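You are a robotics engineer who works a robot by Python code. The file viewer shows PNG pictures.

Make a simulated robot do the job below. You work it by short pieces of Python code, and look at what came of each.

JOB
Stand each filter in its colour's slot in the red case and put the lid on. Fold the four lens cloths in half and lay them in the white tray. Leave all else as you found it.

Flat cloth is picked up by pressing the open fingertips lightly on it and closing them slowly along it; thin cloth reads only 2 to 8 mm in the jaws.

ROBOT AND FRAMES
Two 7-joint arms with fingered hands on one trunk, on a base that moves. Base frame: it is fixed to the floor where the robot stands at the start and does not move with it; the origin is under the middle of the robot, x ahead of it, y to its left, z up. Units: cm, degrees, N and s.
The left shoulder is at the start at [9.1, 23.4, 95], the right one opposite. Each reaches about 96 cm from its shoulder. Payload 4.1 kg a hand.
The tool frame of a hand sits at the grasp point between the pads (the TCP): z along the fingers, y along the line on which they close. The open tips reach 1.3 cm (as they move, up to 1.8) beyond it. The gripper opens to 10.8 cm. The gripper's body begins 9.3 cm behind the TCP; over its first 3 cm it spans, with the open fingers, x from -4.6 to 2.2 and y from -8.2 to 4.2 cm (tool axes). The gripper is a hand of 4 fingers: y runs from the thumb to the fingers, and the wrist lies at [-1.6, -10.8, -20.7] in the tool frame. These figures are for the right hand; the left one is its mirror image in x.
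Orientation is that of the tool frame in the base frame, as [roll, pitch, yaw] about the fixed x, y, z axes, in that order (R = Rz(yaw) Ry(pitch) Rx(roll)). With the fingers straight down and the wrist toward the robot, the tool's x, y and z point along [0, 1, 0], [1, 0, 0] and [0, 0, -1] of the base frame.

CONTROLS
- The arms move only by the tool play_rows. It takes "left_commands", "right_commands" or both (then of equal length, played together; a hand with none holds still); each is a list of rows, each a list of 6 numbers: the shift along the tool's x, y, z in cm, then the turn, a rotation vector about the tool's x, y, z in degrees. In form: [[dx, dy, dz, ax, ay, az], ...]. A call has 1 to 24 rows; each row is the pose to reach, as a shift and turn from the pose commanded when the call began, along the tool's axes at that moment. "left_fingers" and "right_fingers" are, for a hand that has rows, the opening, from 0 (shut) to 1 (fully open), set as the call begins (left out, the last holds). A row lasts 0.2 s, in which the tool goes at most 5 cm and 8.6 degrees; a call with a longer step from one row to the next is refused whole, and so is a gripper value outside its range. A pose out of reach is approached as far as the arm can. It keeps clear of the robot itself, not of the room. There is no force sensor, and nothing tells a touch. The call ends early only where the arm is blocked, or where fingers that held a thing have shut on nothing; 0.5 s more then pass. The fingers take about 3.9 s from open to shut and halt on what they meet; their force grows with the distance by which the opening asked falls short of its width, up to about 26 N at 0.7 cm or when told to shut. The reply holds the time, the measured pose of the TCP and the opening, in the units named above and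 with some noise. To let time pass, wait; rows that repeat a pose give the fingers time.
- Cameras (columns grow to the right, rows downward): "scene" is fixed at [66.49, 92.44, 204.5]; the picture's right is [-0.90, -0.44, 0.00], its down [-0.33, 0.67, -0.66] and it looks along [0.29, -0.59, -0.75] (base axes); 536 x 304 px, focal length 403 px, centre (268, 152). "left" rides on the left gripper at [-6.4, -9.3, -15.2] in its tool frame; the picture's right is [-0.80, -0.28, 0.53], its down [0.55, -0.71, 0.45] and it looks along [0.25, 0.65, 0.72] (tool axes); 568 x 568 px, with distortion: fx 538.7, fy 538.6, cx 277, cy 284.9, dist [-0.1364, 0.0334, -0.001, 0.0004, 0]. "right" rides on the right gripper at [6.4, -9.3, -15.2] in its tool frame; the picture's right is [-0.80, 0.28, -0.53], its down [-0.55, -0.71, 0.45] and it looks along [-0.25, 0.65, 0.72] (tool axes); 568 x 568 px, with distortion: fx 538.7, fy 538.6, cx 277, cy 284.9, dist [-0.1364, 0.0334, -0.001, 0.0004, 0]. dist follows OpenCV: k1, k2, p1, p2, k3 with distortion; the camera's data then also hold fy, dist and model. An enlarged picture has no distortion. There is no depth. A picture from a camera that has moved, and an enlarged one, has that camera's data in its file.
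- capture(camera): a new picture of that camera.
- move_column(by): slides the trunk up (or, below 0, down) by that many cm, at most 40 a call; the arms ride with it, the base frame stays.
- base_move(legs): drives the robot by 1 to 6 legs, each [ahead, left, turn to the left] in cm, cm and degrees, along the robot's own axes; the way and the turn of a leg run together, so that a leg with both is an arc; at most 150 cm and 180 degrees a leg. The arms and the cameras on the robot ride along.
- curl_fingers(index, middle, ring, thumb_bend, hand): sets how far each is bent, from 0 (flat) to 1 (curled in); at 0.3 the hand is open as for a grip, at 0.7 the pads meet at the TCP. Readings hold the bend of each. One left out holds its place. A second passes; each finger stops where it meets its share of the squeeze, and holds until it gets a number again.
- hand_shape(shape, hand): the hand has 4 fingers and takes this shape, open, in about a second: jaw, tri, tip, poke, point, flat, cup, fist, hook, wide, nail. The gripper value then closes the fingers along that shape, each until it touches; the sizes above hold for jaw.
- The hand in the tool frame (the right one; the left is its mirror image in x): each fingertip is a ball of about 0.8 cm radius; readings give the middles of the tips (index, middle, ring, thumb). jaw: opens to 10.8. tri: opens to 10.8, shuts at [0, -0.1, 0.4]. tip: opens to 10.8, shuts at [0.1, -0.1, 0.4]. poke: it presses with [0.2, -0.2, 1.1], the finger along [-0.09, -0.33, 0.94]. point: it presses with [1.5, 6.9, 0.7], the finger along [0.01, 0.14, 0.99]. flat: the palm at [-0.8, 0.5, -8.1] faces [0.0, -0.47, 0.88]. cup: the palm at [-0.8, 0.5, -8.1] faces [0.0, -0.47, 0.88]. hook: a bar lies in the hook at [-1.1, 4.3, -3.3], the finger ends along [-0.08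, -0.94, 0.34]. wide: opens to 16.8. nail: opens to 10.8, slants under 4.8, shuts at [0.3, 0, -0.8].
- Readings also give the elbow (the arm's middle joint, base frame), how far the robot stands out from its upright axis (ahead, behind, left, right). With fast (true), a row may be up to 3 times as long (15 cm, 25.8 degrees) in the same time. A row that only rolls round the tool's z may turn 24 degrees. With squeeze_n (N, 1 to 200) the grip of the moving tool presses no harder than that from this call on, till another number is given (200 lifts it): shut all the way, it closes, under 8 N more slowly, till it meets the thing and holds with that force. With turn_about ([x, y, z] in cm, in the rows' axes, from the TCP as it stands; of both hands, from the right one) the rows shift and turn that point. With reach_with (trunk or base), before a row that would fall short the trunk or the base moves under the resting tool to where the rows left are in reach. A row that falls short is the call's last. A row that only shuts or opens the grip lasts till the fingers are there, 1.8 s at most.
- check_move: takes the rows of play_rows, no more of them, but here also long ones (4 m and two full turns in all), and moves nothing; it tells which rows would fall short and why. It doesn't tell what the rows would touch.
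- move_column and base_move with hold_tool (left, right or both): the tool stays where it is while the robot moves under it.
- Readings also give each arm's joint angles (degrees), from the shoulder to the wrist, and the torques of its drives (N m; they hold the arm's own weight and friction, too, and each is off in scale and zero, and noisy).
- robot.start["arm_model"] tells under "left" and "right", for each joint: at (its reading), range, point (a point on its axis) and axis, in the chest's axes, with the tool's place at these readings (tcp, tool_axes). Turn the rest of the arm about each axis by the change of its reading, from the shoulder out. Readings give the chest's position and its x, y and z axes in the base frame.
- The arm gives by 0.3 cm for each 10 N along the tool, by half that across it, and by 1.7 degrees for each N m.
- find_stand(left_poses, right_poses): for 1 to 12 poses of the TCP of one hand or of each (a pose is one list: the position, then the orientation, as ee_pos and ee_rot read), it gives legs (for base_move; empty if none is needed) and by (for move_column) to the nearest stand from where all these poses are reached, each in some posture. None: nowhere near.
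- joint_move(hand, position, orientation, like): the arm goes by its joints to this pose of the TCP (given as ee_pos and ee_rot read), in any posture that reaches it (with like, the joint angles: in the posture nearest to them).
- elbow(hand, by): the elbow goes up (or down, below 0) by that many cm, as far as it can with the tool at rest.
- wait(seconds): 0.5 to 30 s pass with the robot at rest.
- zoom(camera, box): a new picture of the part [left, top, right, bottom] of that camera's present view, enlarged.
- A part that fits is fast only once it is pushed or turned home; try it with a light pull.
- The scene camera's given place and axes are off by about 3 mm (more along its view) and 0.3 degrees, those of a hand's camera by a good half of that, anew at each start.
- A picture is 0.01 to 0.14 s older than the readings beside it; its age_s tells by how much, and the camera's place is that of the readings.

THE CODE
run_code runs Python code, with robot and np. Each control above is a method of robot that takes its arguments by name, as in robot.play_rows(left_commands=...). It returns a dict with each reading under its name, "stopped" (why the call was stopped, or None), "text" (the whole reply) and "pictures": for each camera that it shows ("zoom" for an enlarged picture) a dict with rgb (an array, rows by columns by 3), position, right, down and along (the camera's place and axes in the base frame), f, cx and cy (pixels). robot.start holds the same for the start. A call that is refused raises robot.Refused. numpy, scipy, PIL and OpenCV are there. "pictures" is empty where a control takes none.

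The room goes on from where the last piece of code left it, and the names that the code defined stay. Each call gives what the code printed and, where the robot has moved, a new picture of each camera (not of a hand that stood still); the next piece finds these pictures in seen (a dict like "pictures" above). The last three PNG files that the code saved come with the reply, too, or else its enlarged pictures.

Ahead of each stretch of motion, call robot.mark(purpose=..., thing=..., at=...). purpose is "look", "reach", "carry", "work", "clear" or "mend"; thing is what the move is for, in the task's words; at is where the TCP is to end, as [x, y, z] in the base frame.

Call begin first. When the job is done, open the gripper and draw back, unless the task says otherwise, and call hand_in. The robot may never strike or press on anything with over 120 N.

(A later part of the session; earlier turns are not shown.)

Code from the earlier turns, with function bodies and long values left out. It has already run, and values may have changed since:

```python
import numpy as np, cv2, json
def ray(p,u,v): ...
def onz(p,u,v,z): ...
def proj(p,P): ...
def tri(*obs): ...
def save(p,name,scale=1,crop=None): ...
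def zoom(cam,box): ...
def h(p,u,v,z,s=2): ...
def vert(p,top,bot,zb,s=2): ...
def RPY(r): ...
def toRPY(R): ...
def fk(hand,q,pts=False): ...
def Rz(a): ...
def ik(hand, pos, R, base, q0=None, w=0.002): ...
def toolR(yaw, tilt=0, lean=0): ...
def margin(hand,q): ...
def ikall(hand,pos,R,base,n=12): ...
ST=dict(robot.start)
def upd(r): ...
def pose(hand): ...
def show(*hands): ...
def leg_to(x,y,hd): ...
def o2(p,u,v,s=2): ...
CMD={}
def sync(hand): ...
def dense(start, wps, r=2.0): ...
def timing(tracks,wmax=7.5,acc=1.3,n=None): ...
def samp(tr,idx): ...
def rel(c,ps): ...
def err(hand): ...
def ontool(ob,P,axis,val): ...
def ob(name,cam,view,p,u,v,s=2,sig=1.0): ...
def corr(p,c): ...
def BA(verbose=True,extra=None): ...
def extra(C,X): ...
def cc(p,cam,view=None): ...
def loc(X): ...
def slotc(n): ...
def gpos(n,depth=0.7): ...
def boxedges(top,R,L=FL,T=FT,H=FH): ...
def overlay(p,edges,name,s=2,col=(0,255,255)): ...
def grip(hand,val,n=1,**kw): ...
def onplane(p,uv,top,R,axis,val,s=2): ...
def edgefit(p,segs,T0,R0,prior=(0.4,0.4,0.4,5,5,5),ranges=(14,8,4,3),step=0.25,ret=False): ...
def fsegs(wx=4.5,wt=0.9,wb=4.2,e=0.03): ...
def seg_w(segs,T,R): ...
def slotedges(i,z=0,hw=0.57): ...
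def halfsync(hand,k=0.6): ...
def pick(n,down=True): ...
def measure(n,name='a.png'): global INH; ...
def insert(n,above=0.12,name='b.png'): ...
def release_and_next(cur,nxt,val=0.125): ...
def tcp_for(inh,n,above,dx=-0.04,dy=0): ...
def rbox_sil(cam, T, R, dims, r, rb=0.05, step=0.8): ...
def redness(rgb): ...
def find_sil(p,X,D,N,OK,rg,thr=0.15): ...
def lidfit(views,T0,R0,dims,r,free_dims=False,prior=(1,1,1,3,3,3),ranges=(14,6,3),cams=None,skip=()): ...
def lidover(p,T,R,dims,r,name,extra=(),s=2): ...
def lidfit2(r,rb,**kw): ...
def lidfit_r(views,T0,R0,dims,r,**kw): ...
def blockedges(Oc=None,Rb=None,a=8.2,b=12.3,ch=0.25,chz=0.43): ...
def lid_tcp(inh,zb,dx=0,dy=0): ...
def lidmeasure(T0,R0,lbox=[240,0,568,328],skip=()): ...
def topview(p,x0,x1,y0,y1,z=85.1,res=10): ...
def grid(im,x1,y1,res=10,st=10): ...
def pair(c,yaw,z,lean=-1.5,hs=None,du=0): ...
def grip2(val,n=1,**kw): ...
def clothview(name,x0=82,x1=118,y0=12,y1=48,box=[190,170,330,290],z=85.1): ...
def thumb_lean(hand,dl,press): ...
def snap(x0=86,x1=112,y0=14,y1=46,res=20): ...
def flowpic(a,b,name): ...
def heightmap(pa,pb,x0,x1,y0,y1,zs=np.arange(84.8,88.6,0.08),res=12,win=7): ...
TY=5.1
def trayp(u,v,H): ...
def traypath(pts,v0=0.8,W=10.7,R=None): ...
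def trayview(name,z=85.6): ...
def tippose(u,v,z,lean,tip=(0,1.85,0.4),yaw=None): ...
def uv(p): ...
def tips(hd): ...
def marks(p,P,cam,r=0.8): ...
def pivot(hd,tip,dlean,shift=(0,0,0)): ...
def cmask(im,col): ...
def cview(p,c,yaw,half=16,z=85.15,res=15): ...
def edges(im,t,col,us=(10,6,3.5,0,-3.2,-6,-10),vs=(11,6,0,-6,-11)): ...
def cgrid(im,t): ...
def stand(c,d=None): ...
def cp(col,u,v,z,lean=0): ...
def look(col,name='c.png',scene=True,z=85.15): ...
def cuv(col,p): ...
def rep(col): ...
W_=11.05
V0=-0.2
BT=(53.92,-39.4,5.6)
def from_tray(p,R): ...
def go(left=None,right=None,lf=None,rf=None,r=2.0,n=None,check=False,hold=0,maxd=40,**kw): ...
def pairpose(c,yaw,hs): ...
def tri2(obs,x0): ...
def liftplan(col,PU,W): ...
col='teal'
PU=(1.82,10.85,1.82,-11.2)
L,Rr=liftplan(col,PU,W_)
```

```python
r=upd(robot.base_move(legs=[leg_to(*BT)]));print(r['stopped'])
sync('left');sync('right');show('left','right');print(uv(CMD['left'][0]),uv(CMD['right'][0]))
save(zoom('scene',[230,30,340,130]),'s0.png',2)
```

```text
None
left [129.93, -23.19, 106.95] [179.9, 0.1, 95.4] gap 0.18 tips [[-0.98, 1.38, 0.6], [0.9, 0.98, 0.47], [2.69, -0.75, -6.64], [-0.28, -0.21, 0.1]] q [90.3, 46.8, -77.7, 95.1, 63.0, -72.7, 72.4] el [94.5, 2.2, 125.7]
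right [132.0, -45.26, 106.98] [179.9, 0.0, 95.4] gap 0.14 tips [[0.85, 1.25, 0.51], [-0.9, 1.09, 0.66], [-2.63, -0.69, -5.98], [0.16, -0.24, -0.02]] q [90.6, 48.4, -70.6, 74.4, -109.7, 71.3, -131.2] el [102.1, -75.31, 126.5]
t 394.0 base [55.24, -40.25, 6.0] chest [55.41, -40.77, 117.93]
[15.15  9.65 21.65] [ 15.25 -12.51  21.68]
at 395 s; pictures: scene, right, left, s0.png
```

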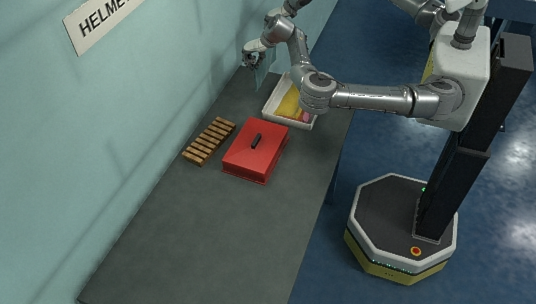

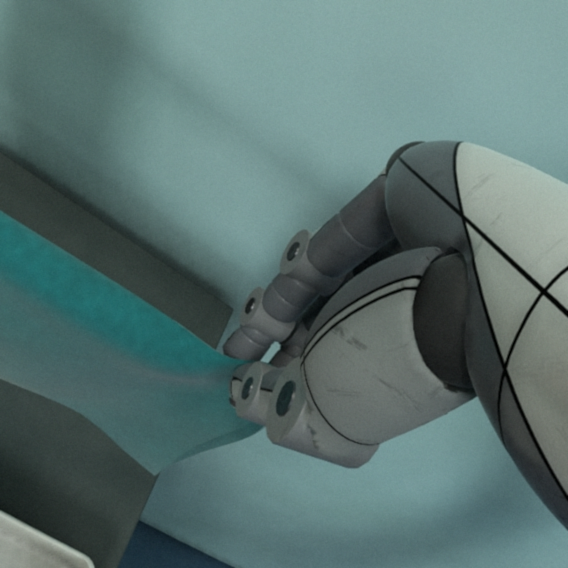

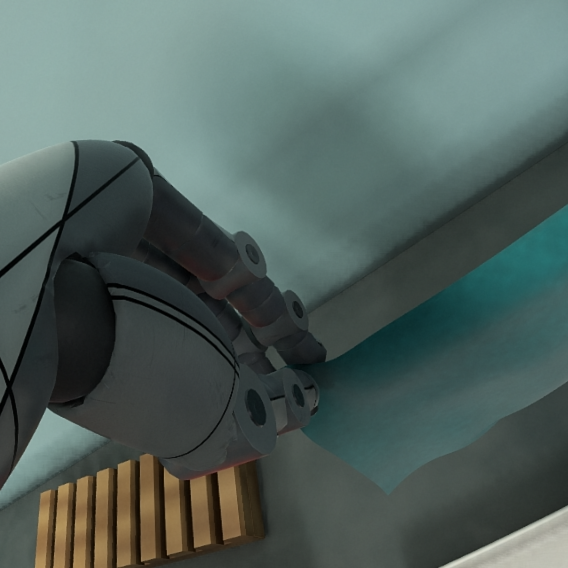

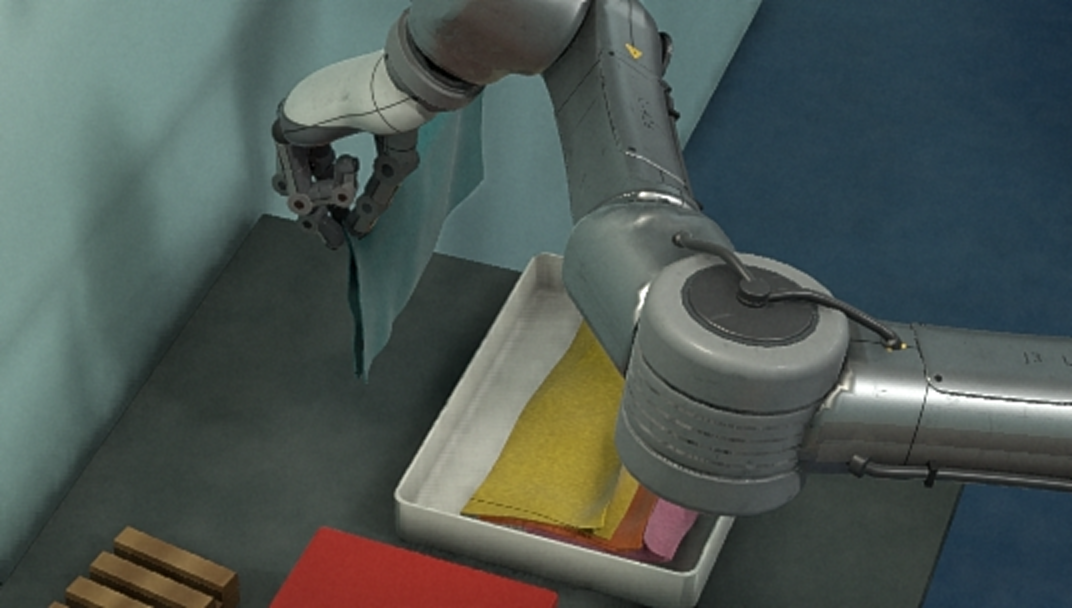

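```python
a,b=traypath([(14.6,16.5,1.9,1.5),(14.2,12.7,1.3,1.5),(8.8,11.2,1.3,2.0),(4.0,9.0,1.2)],v0=V0,W=W_)
go(left=a,right=b);print(err('left'),err('right'))
save(zoom('scene',[245,55,335,130]),'s0.png',2)
```

```text
(array([-0.01,  0.14,  0.01]), array([-0.19, -0.12,  0.3 ])) (array([0.01, 0.16, 0.01]), array([-0.08, -0.21,  0.3 ]))
at 399 s; pictures: scene, right, left, s0.png
```

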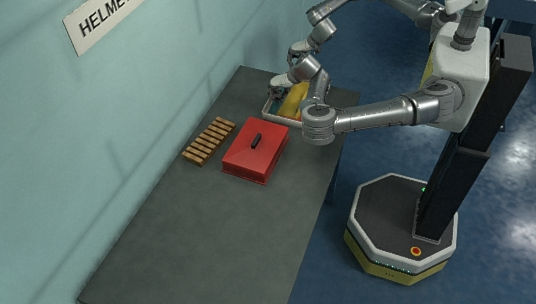

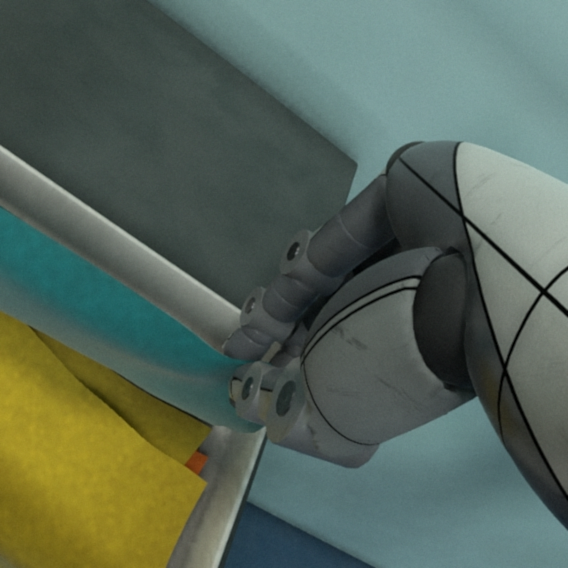

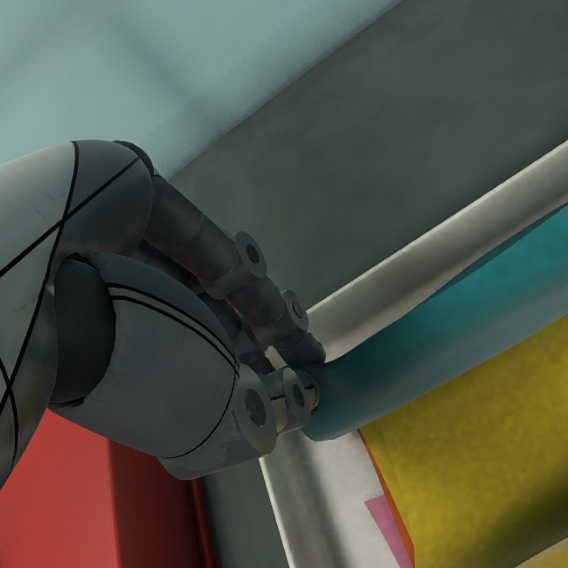

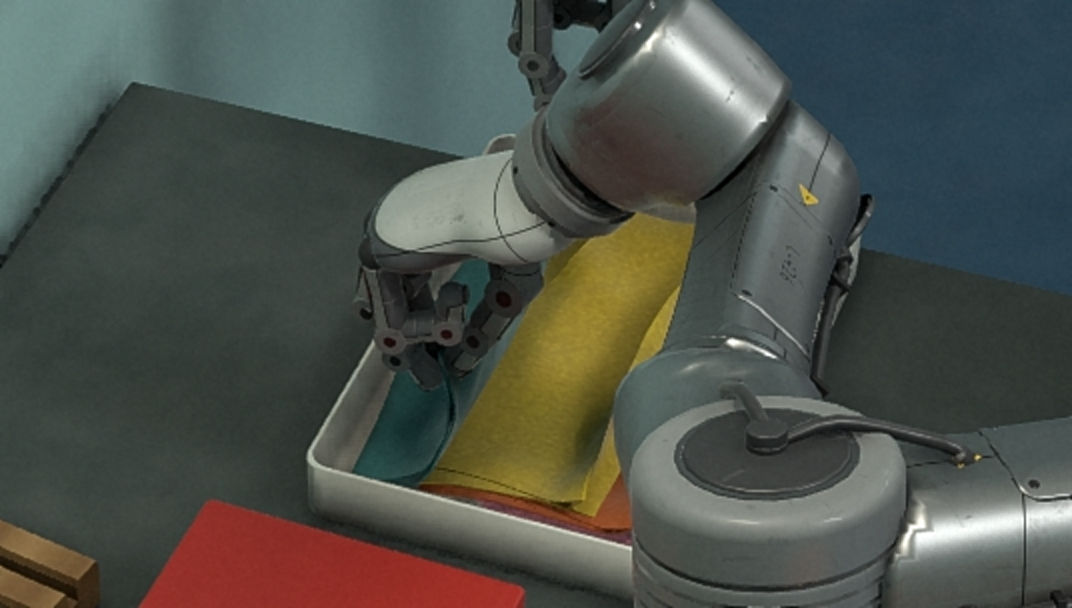

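```python
a,b=traypath([(1.2,6.8,1.2,1.5,3),(-1.5,4.4,1.0,0.5,10)],v0=V0,W=W_)
go(left=a,right=b);print(err('left'),err('right'))
trayview('t.png',z=85.7)
save(zoom('scene',[255,70,325,130]),'s0.png',2)
```

```text
(array([ 0.01,  0.08, -0.01]), array([-0.21,  0.08, -0.  ])) (array([0.07, 0.12, 0.02]), array([ 0.13, -0.29,  0.1 ]))
at 401 s; pictures: scene, right, left, t.png, s0.png
```

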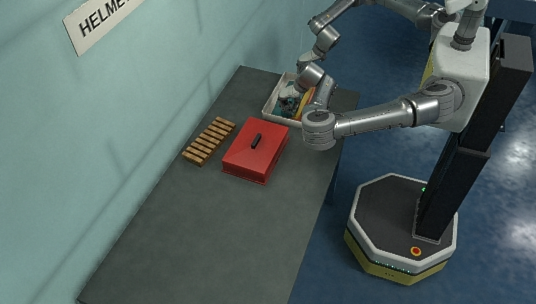

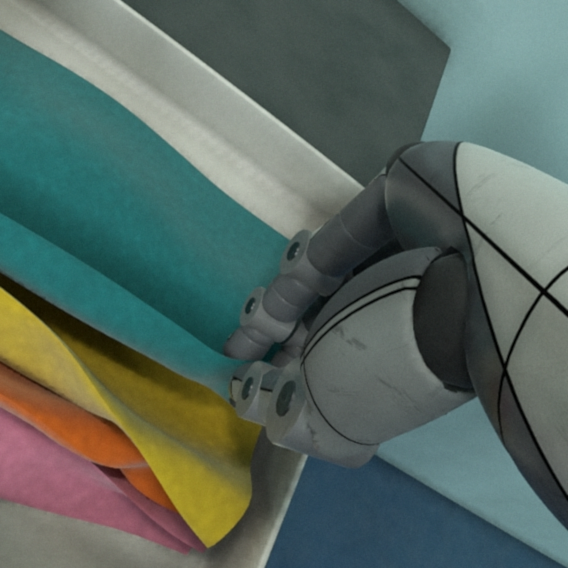

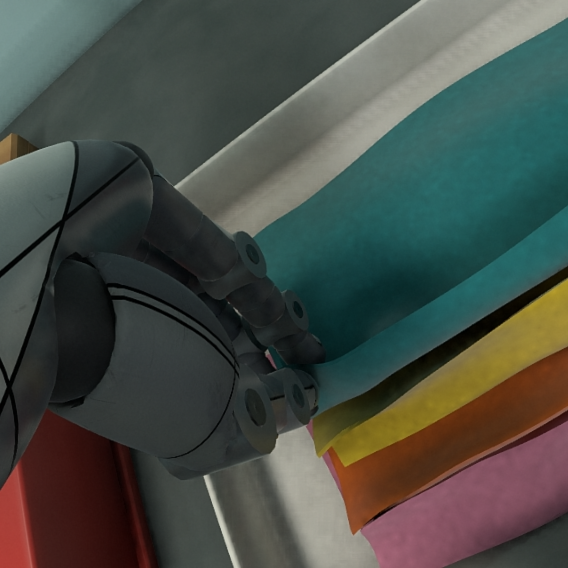

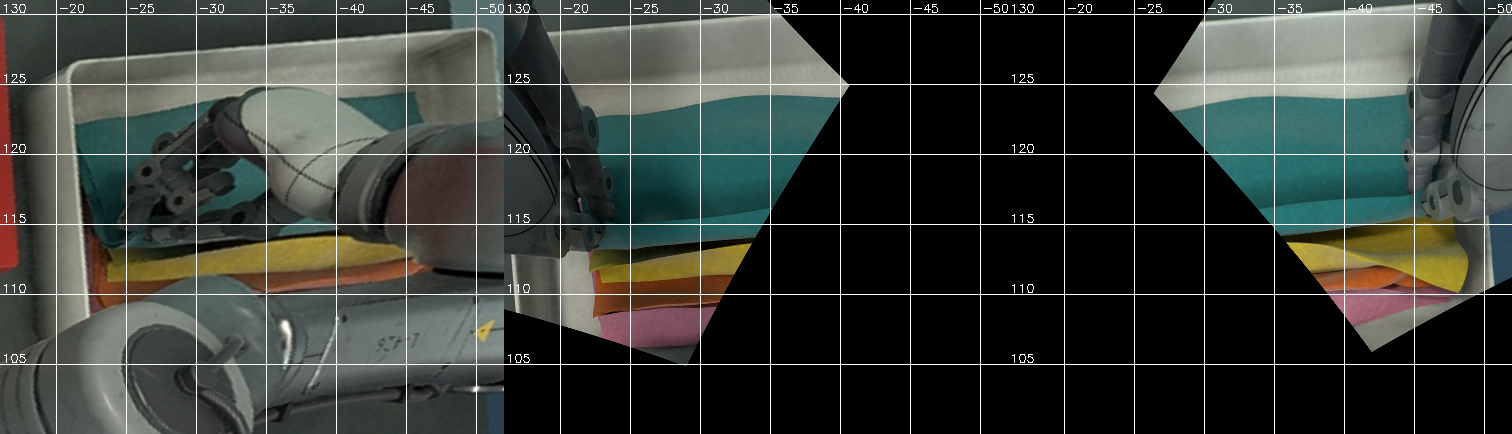

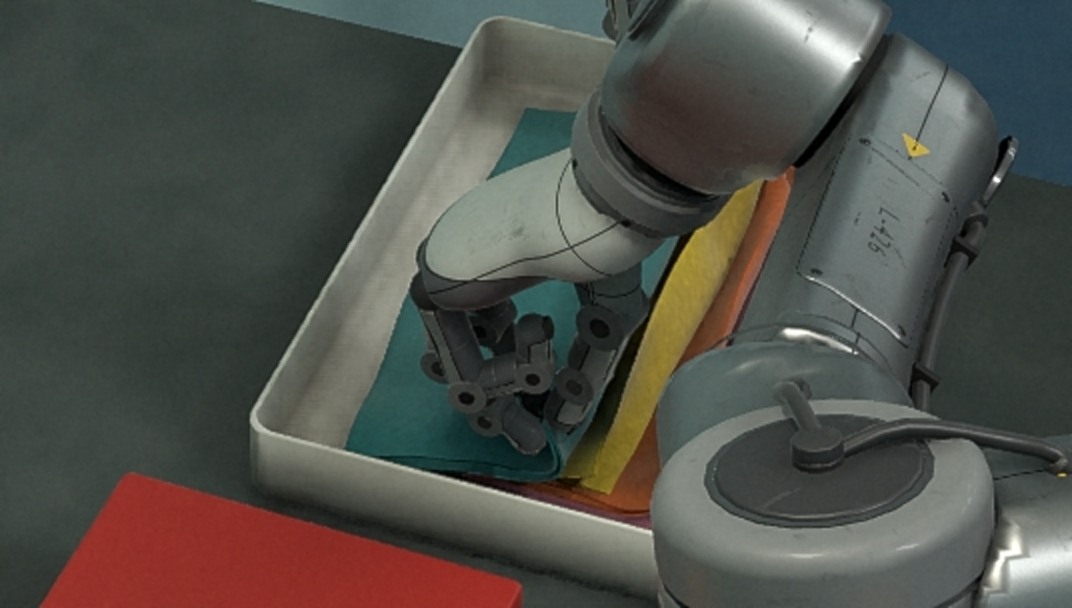

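```python
robot.mark(purpose='clear',thing='teal lens cloth',at=[float(x) for x in trayp(-6,V0-W_,16)])
for hd in('left','right'): upd(robot.curl_fingers(thumb_bend=0.42,hand=hd))
for hd in('left','right'): print([uv(t).tolist() for t in tips(hd)[[0,1,3]]],ST[hd+'_bend'],err(hd))
trayview('t.png',z=86.0)
save(zoom('scene',[255,70,325,130]),'s0.png',2)
```

```text
[[-0.66, 9.99, 3.92], [-0.73, 11.97, 3.93], [-5.92, 11.41, 4.91]] [0.7, 0.7, 0.99, 0.48] (array([0.03, 0.08, 0.03]), array([-0.11,  0.09, -0.  ]))
[[-0.78, -10.29, 3.94], [-0.79, -12.06, 3.79], [-5.87, -11.68, 4.9]] [0.7, 0.69, 0.95, 0.49] (array([0.09, 0.11, 0.05]), array([ 0.03, -0.3 ,  0.1 ]))
at 403 s; pictures: scene, right, left, t.png, s0.png
```

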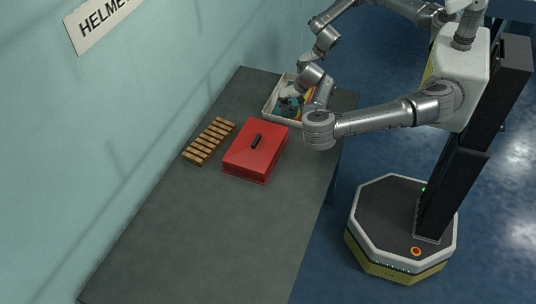

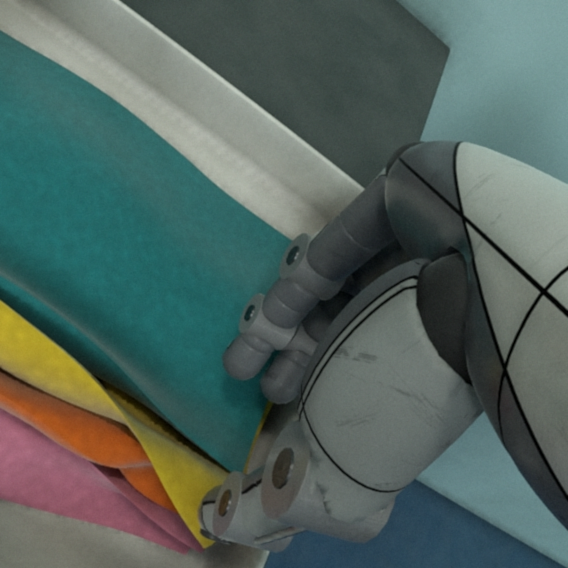

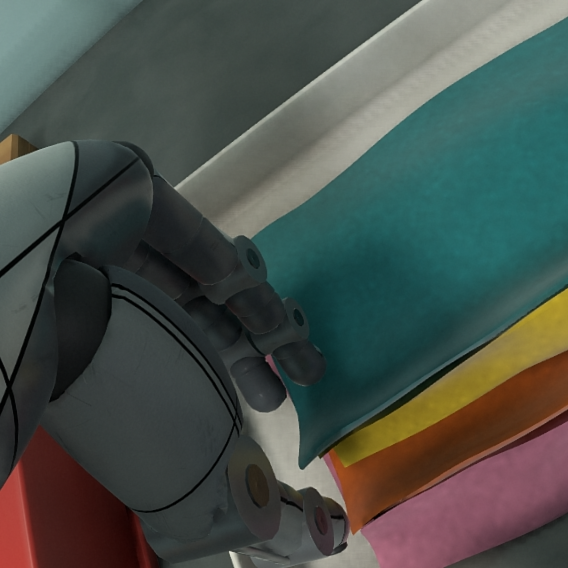

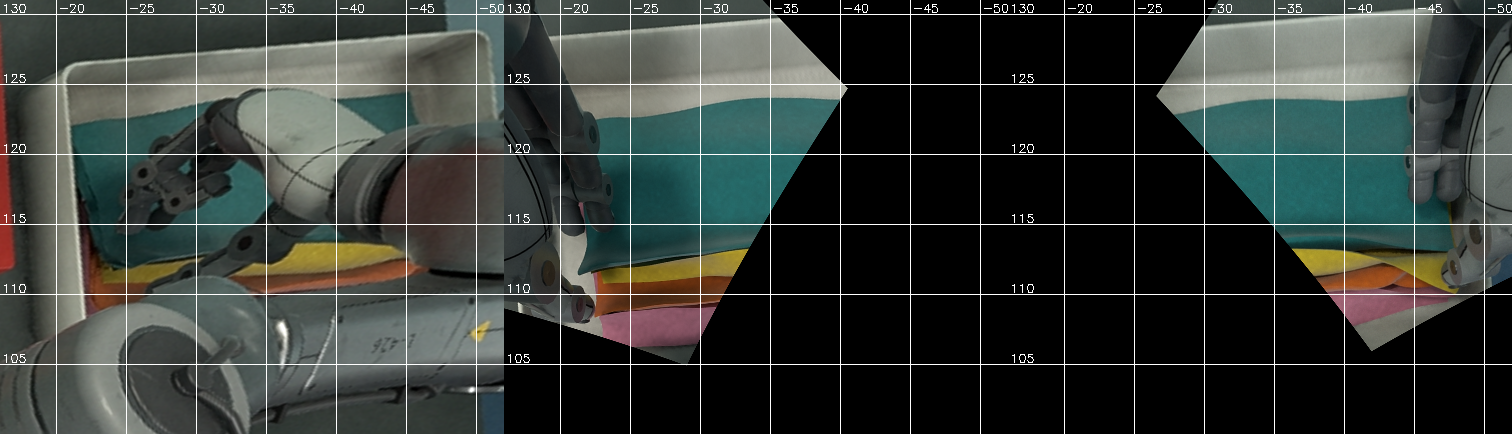

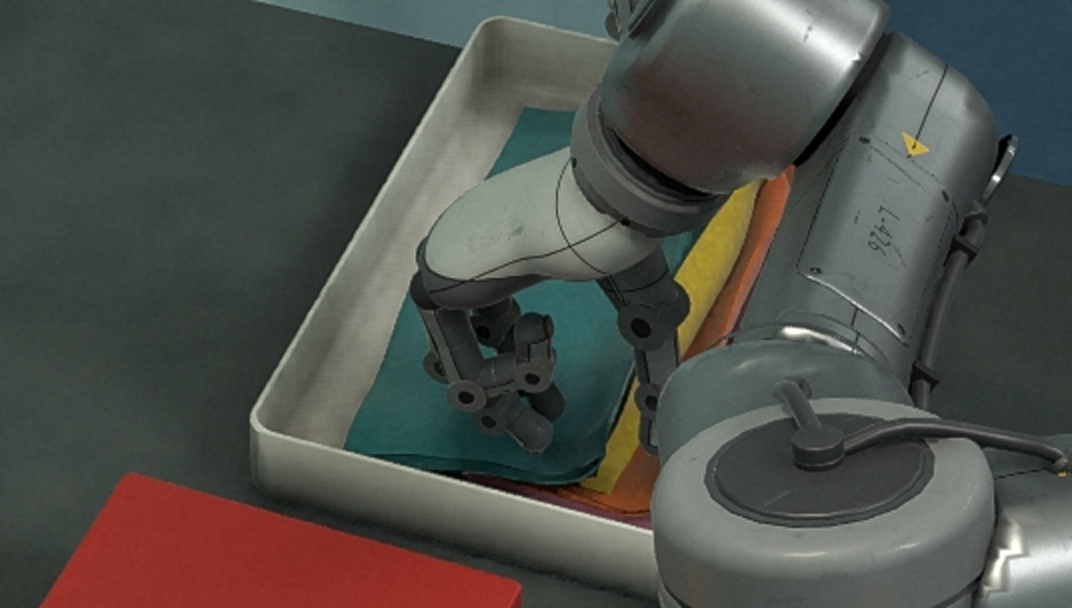

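```python
L=[(trayp(-1.5,V0+W_,8),toolR(90+TY,0,9),1.4,1.0),(trayp(-8,V0+W_+1.5,19),toolR(90+TY,0,0),2.2)]
Rr=[(trayp(-1.5,V0-W_,8),toolR(90+TY,0,9),1.4,1.0),(trayp(-8,V0-W_-1.5,19),toolR(90+TY,0,0),2.2)]
rr=go(left=L,right=Rr,check=True)
assert 'every row is in reach' in rr['text']
go(left=L,right=Rr,lf=1.0,rf=1.0,hold=1);show('left','right')
trayview('t.png',z=86.2)
save(zoom('scene',[255,70,325,130]),'s0.png',2)
```

```text
separation 22.1 25.1
11 rows; every row is in reach
left fingertips at the last pose, as now bent (base frame): [[107.5, -23.3, 103.9], [107.3, -21.4, 103.9], [105.6, -19.8, 110.9], [102.1, -22.4, 104.0]]
right fingertips at the last pose, as now bent (base frame): [[109.6, -46.6, 103.9], [109.8, -48.3, 103.8], [108.4, -50.2, 110.3], [104.5, -48.4, 104.0]]
left [106.67, -22.45, 104.32] [-179.9, 0.1, 95.3] gap 10.55 tips [[-0.93, 5.89, 0.48], [0.85, 6.13, 0.54], [2.65, -0.76, -5.96], [0.65, -6.17, 0.16]] q [84.9, 63.8, -76.0, 143.0, 57.3, -87.0, 99.5] el [87.2, 11.5, 125.8]
right [108.91, -47.47, 104.28] [-179.8, 0.0, 95.1] gap 10.4 tips [[1.01, 6.11, 0.31], [-0.85, 6.15, 0.45], [-2.63, -0.69, -5.98], [-0.64, -6.06, 0.25]] q [90.1, 62.1, -70.0, 123.1, -112.5, 84.4, -96.9] el [97.8, -83.2, 128.5]
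t 405.6 base [55.25, -40.21, 6.0] chest [55.26, -40.56, 117.96]
at 406 s; pictures: scene, right, left, t.png, s0.png
```

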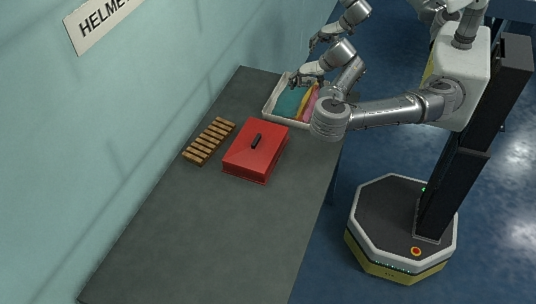

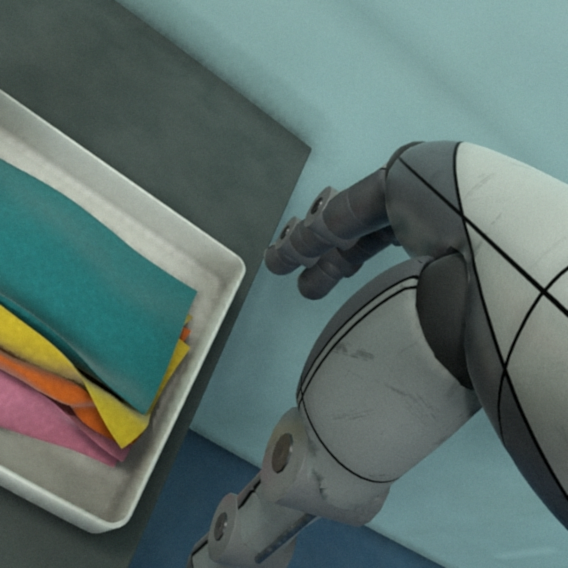

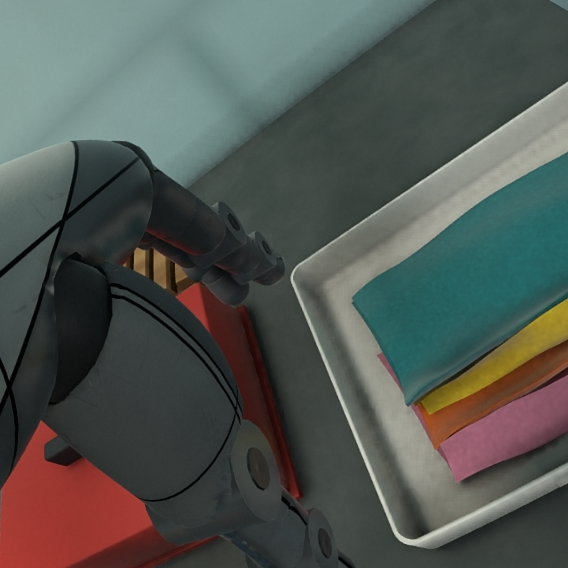

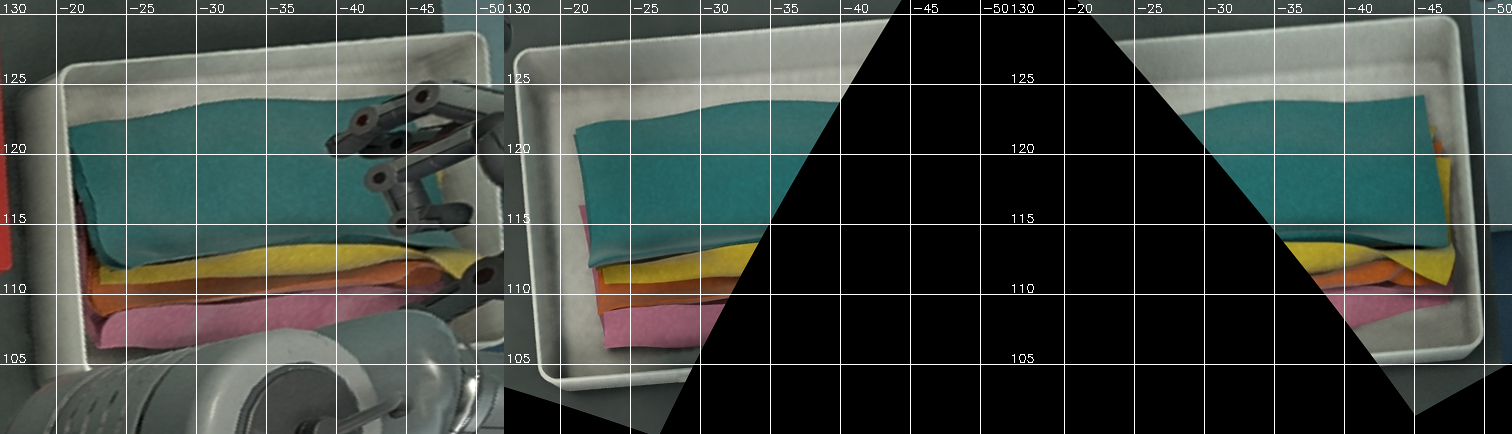

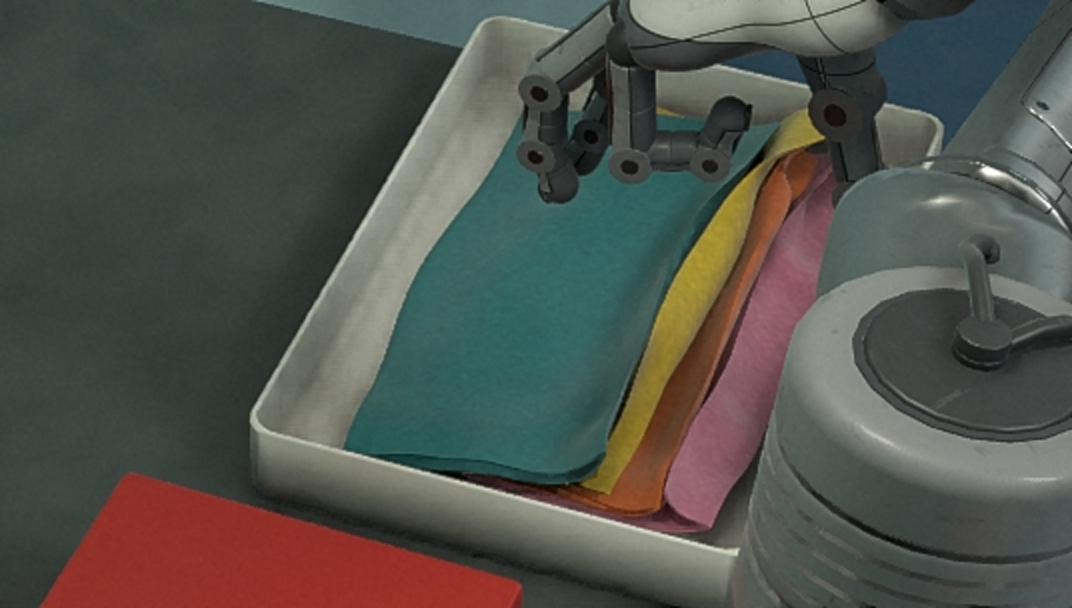

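```python
s1=robot.capture(camera='scene')['pictures']['scene'];s0=robot.start['pictures']['scene']
save(np.hstack([s0['rgb'][:,60:380],s1['rgb'][:,60:380]]),'cmp.png',2.2)
sz=cc(zoom('scene',[255,70,325,130]),'scene')
pl=cc(robot.capture(camera='left')['pictures']['left'],'left');pr=cc(robot.capture(camera='right')['pictures']['right'],'right')
X,e=tri((sz,606/2,470/2),(pl,408,404));print('teal fold, left end',uv(X),e)
X,e=tri((sz,778/2,124/2),(pr,147,414));print('teal fold, right end',uv(X),e)
print('teal far corners',uv(onz(pl,352,301,85.6)),uv(onz(pr,196,290,85.6)))
save(zoom('scene',[175,105,305,195]),'case.png',2)
save(np.hstack([zoom('left',[320,250,540,500])['rgb'],zoom('right',[30,250,250,500])['rgb']]),'ends.png',1.2)
show('left','right')
```

```text
teal fold, left end [-3.75 11.94  2.82] [0.28, 0.28]
teal fold, right end [ -3.94 -12.85   2.15] [0.07, 0.07]
teal far corners [ 7.35 12.67  0.3 ] [  7.98 -12.26   0.3 ]
left [106.67, -22.45, 104.32] [-179.9, 0.1, 95.3] gap 10.55 tips [[-0.93, 5.89, 0.48], [0.85, 6.13, 0.54], [2.65, -0.76, -5.96], [0.65, -6.17, 0.16]] q [84.9, 63.8, -76.0, 143.0, 57.3, -87.0, 99.5] el [87.2, 11.5, 125.8]
right [108.91, -47.47, 104.28] [-179.8, 0.0, 95.1] gap 10.4 tips [[1.01, 6.11, 0.31], [-0.85, 6.15, 0.45], [-2.63, -0.69, -5.98], [-0.64, -6.06, 0.25]] q [90.1, 62.1, -70.0, 123.1, -112.5, 84.4, -96.9] el [97.8, -83.2, 128.5]
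t 405.6 base [55.25, -40.21, 6.0] chest [55.26, -40.56, 117.96]
at 406 s; pictures: cmp.png, case.png, ends.png
```

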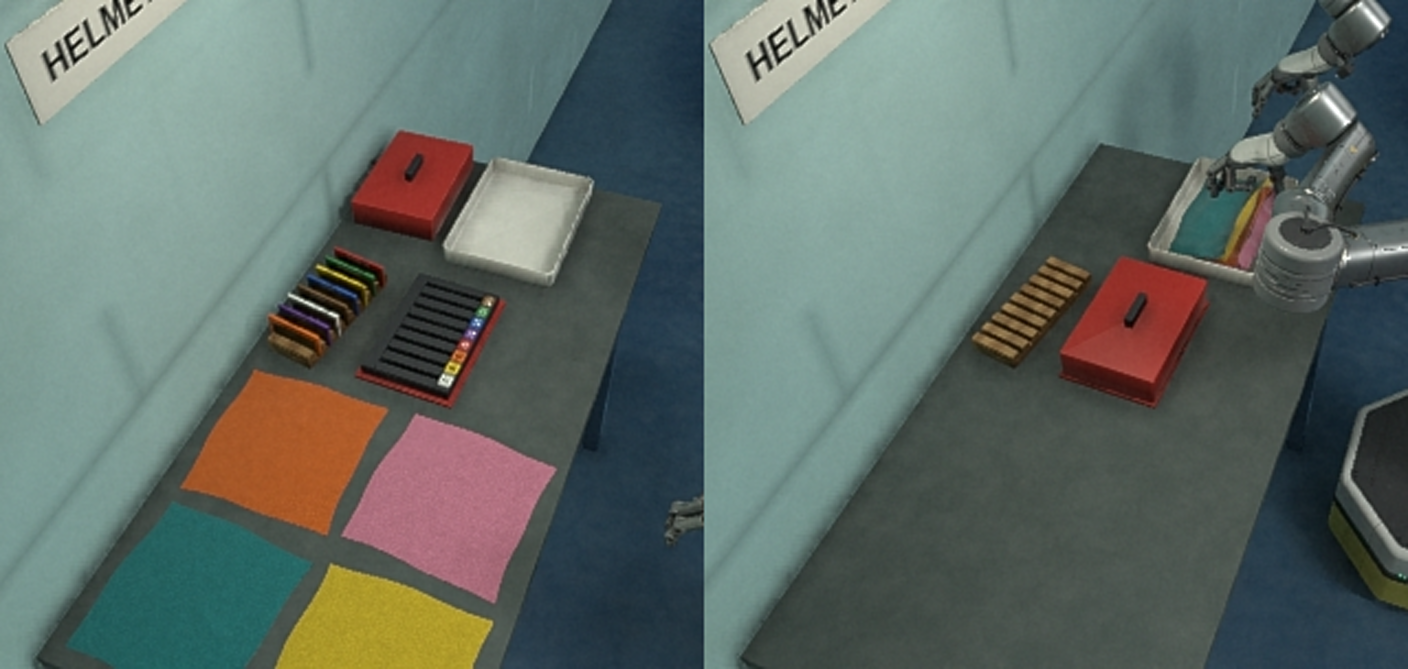

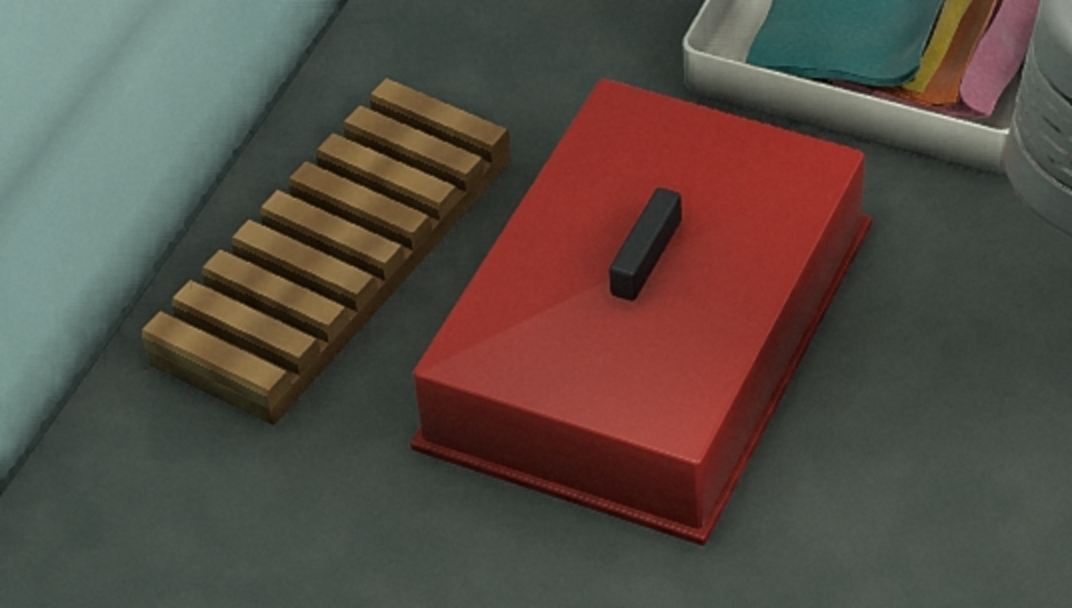

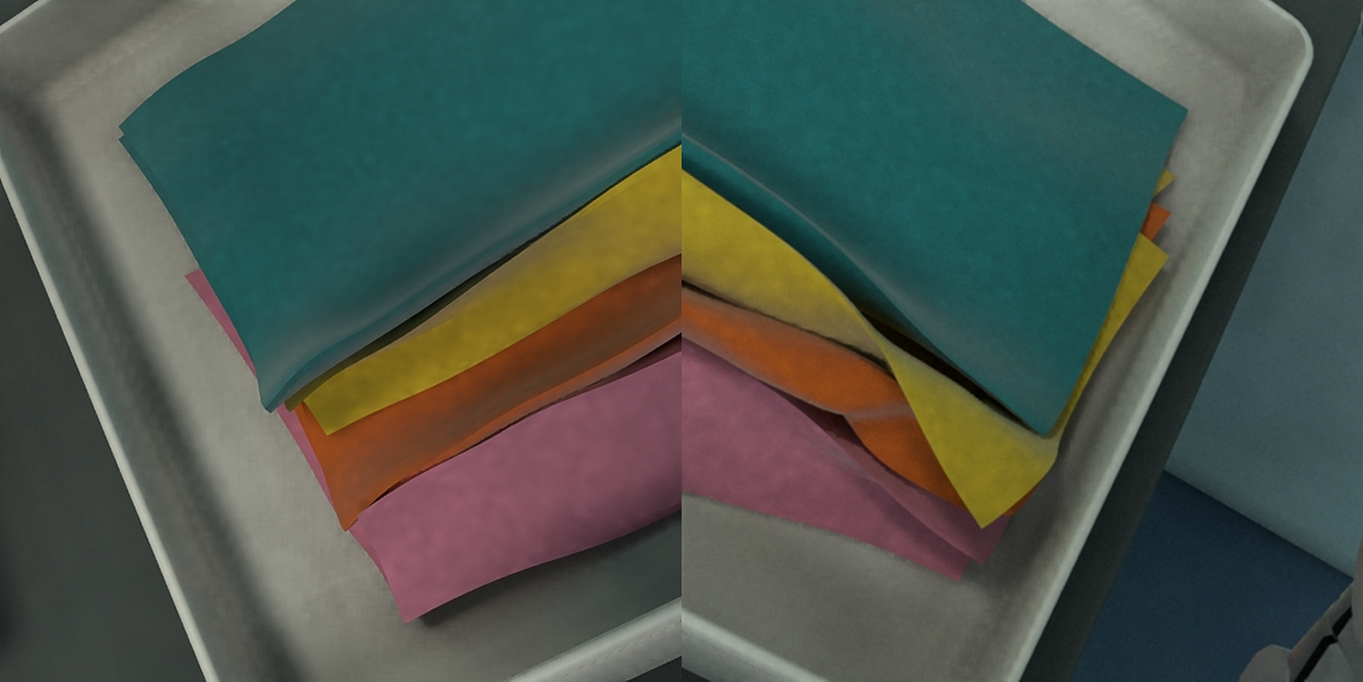

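Request:
hand_in()

```text
Handed in.
```

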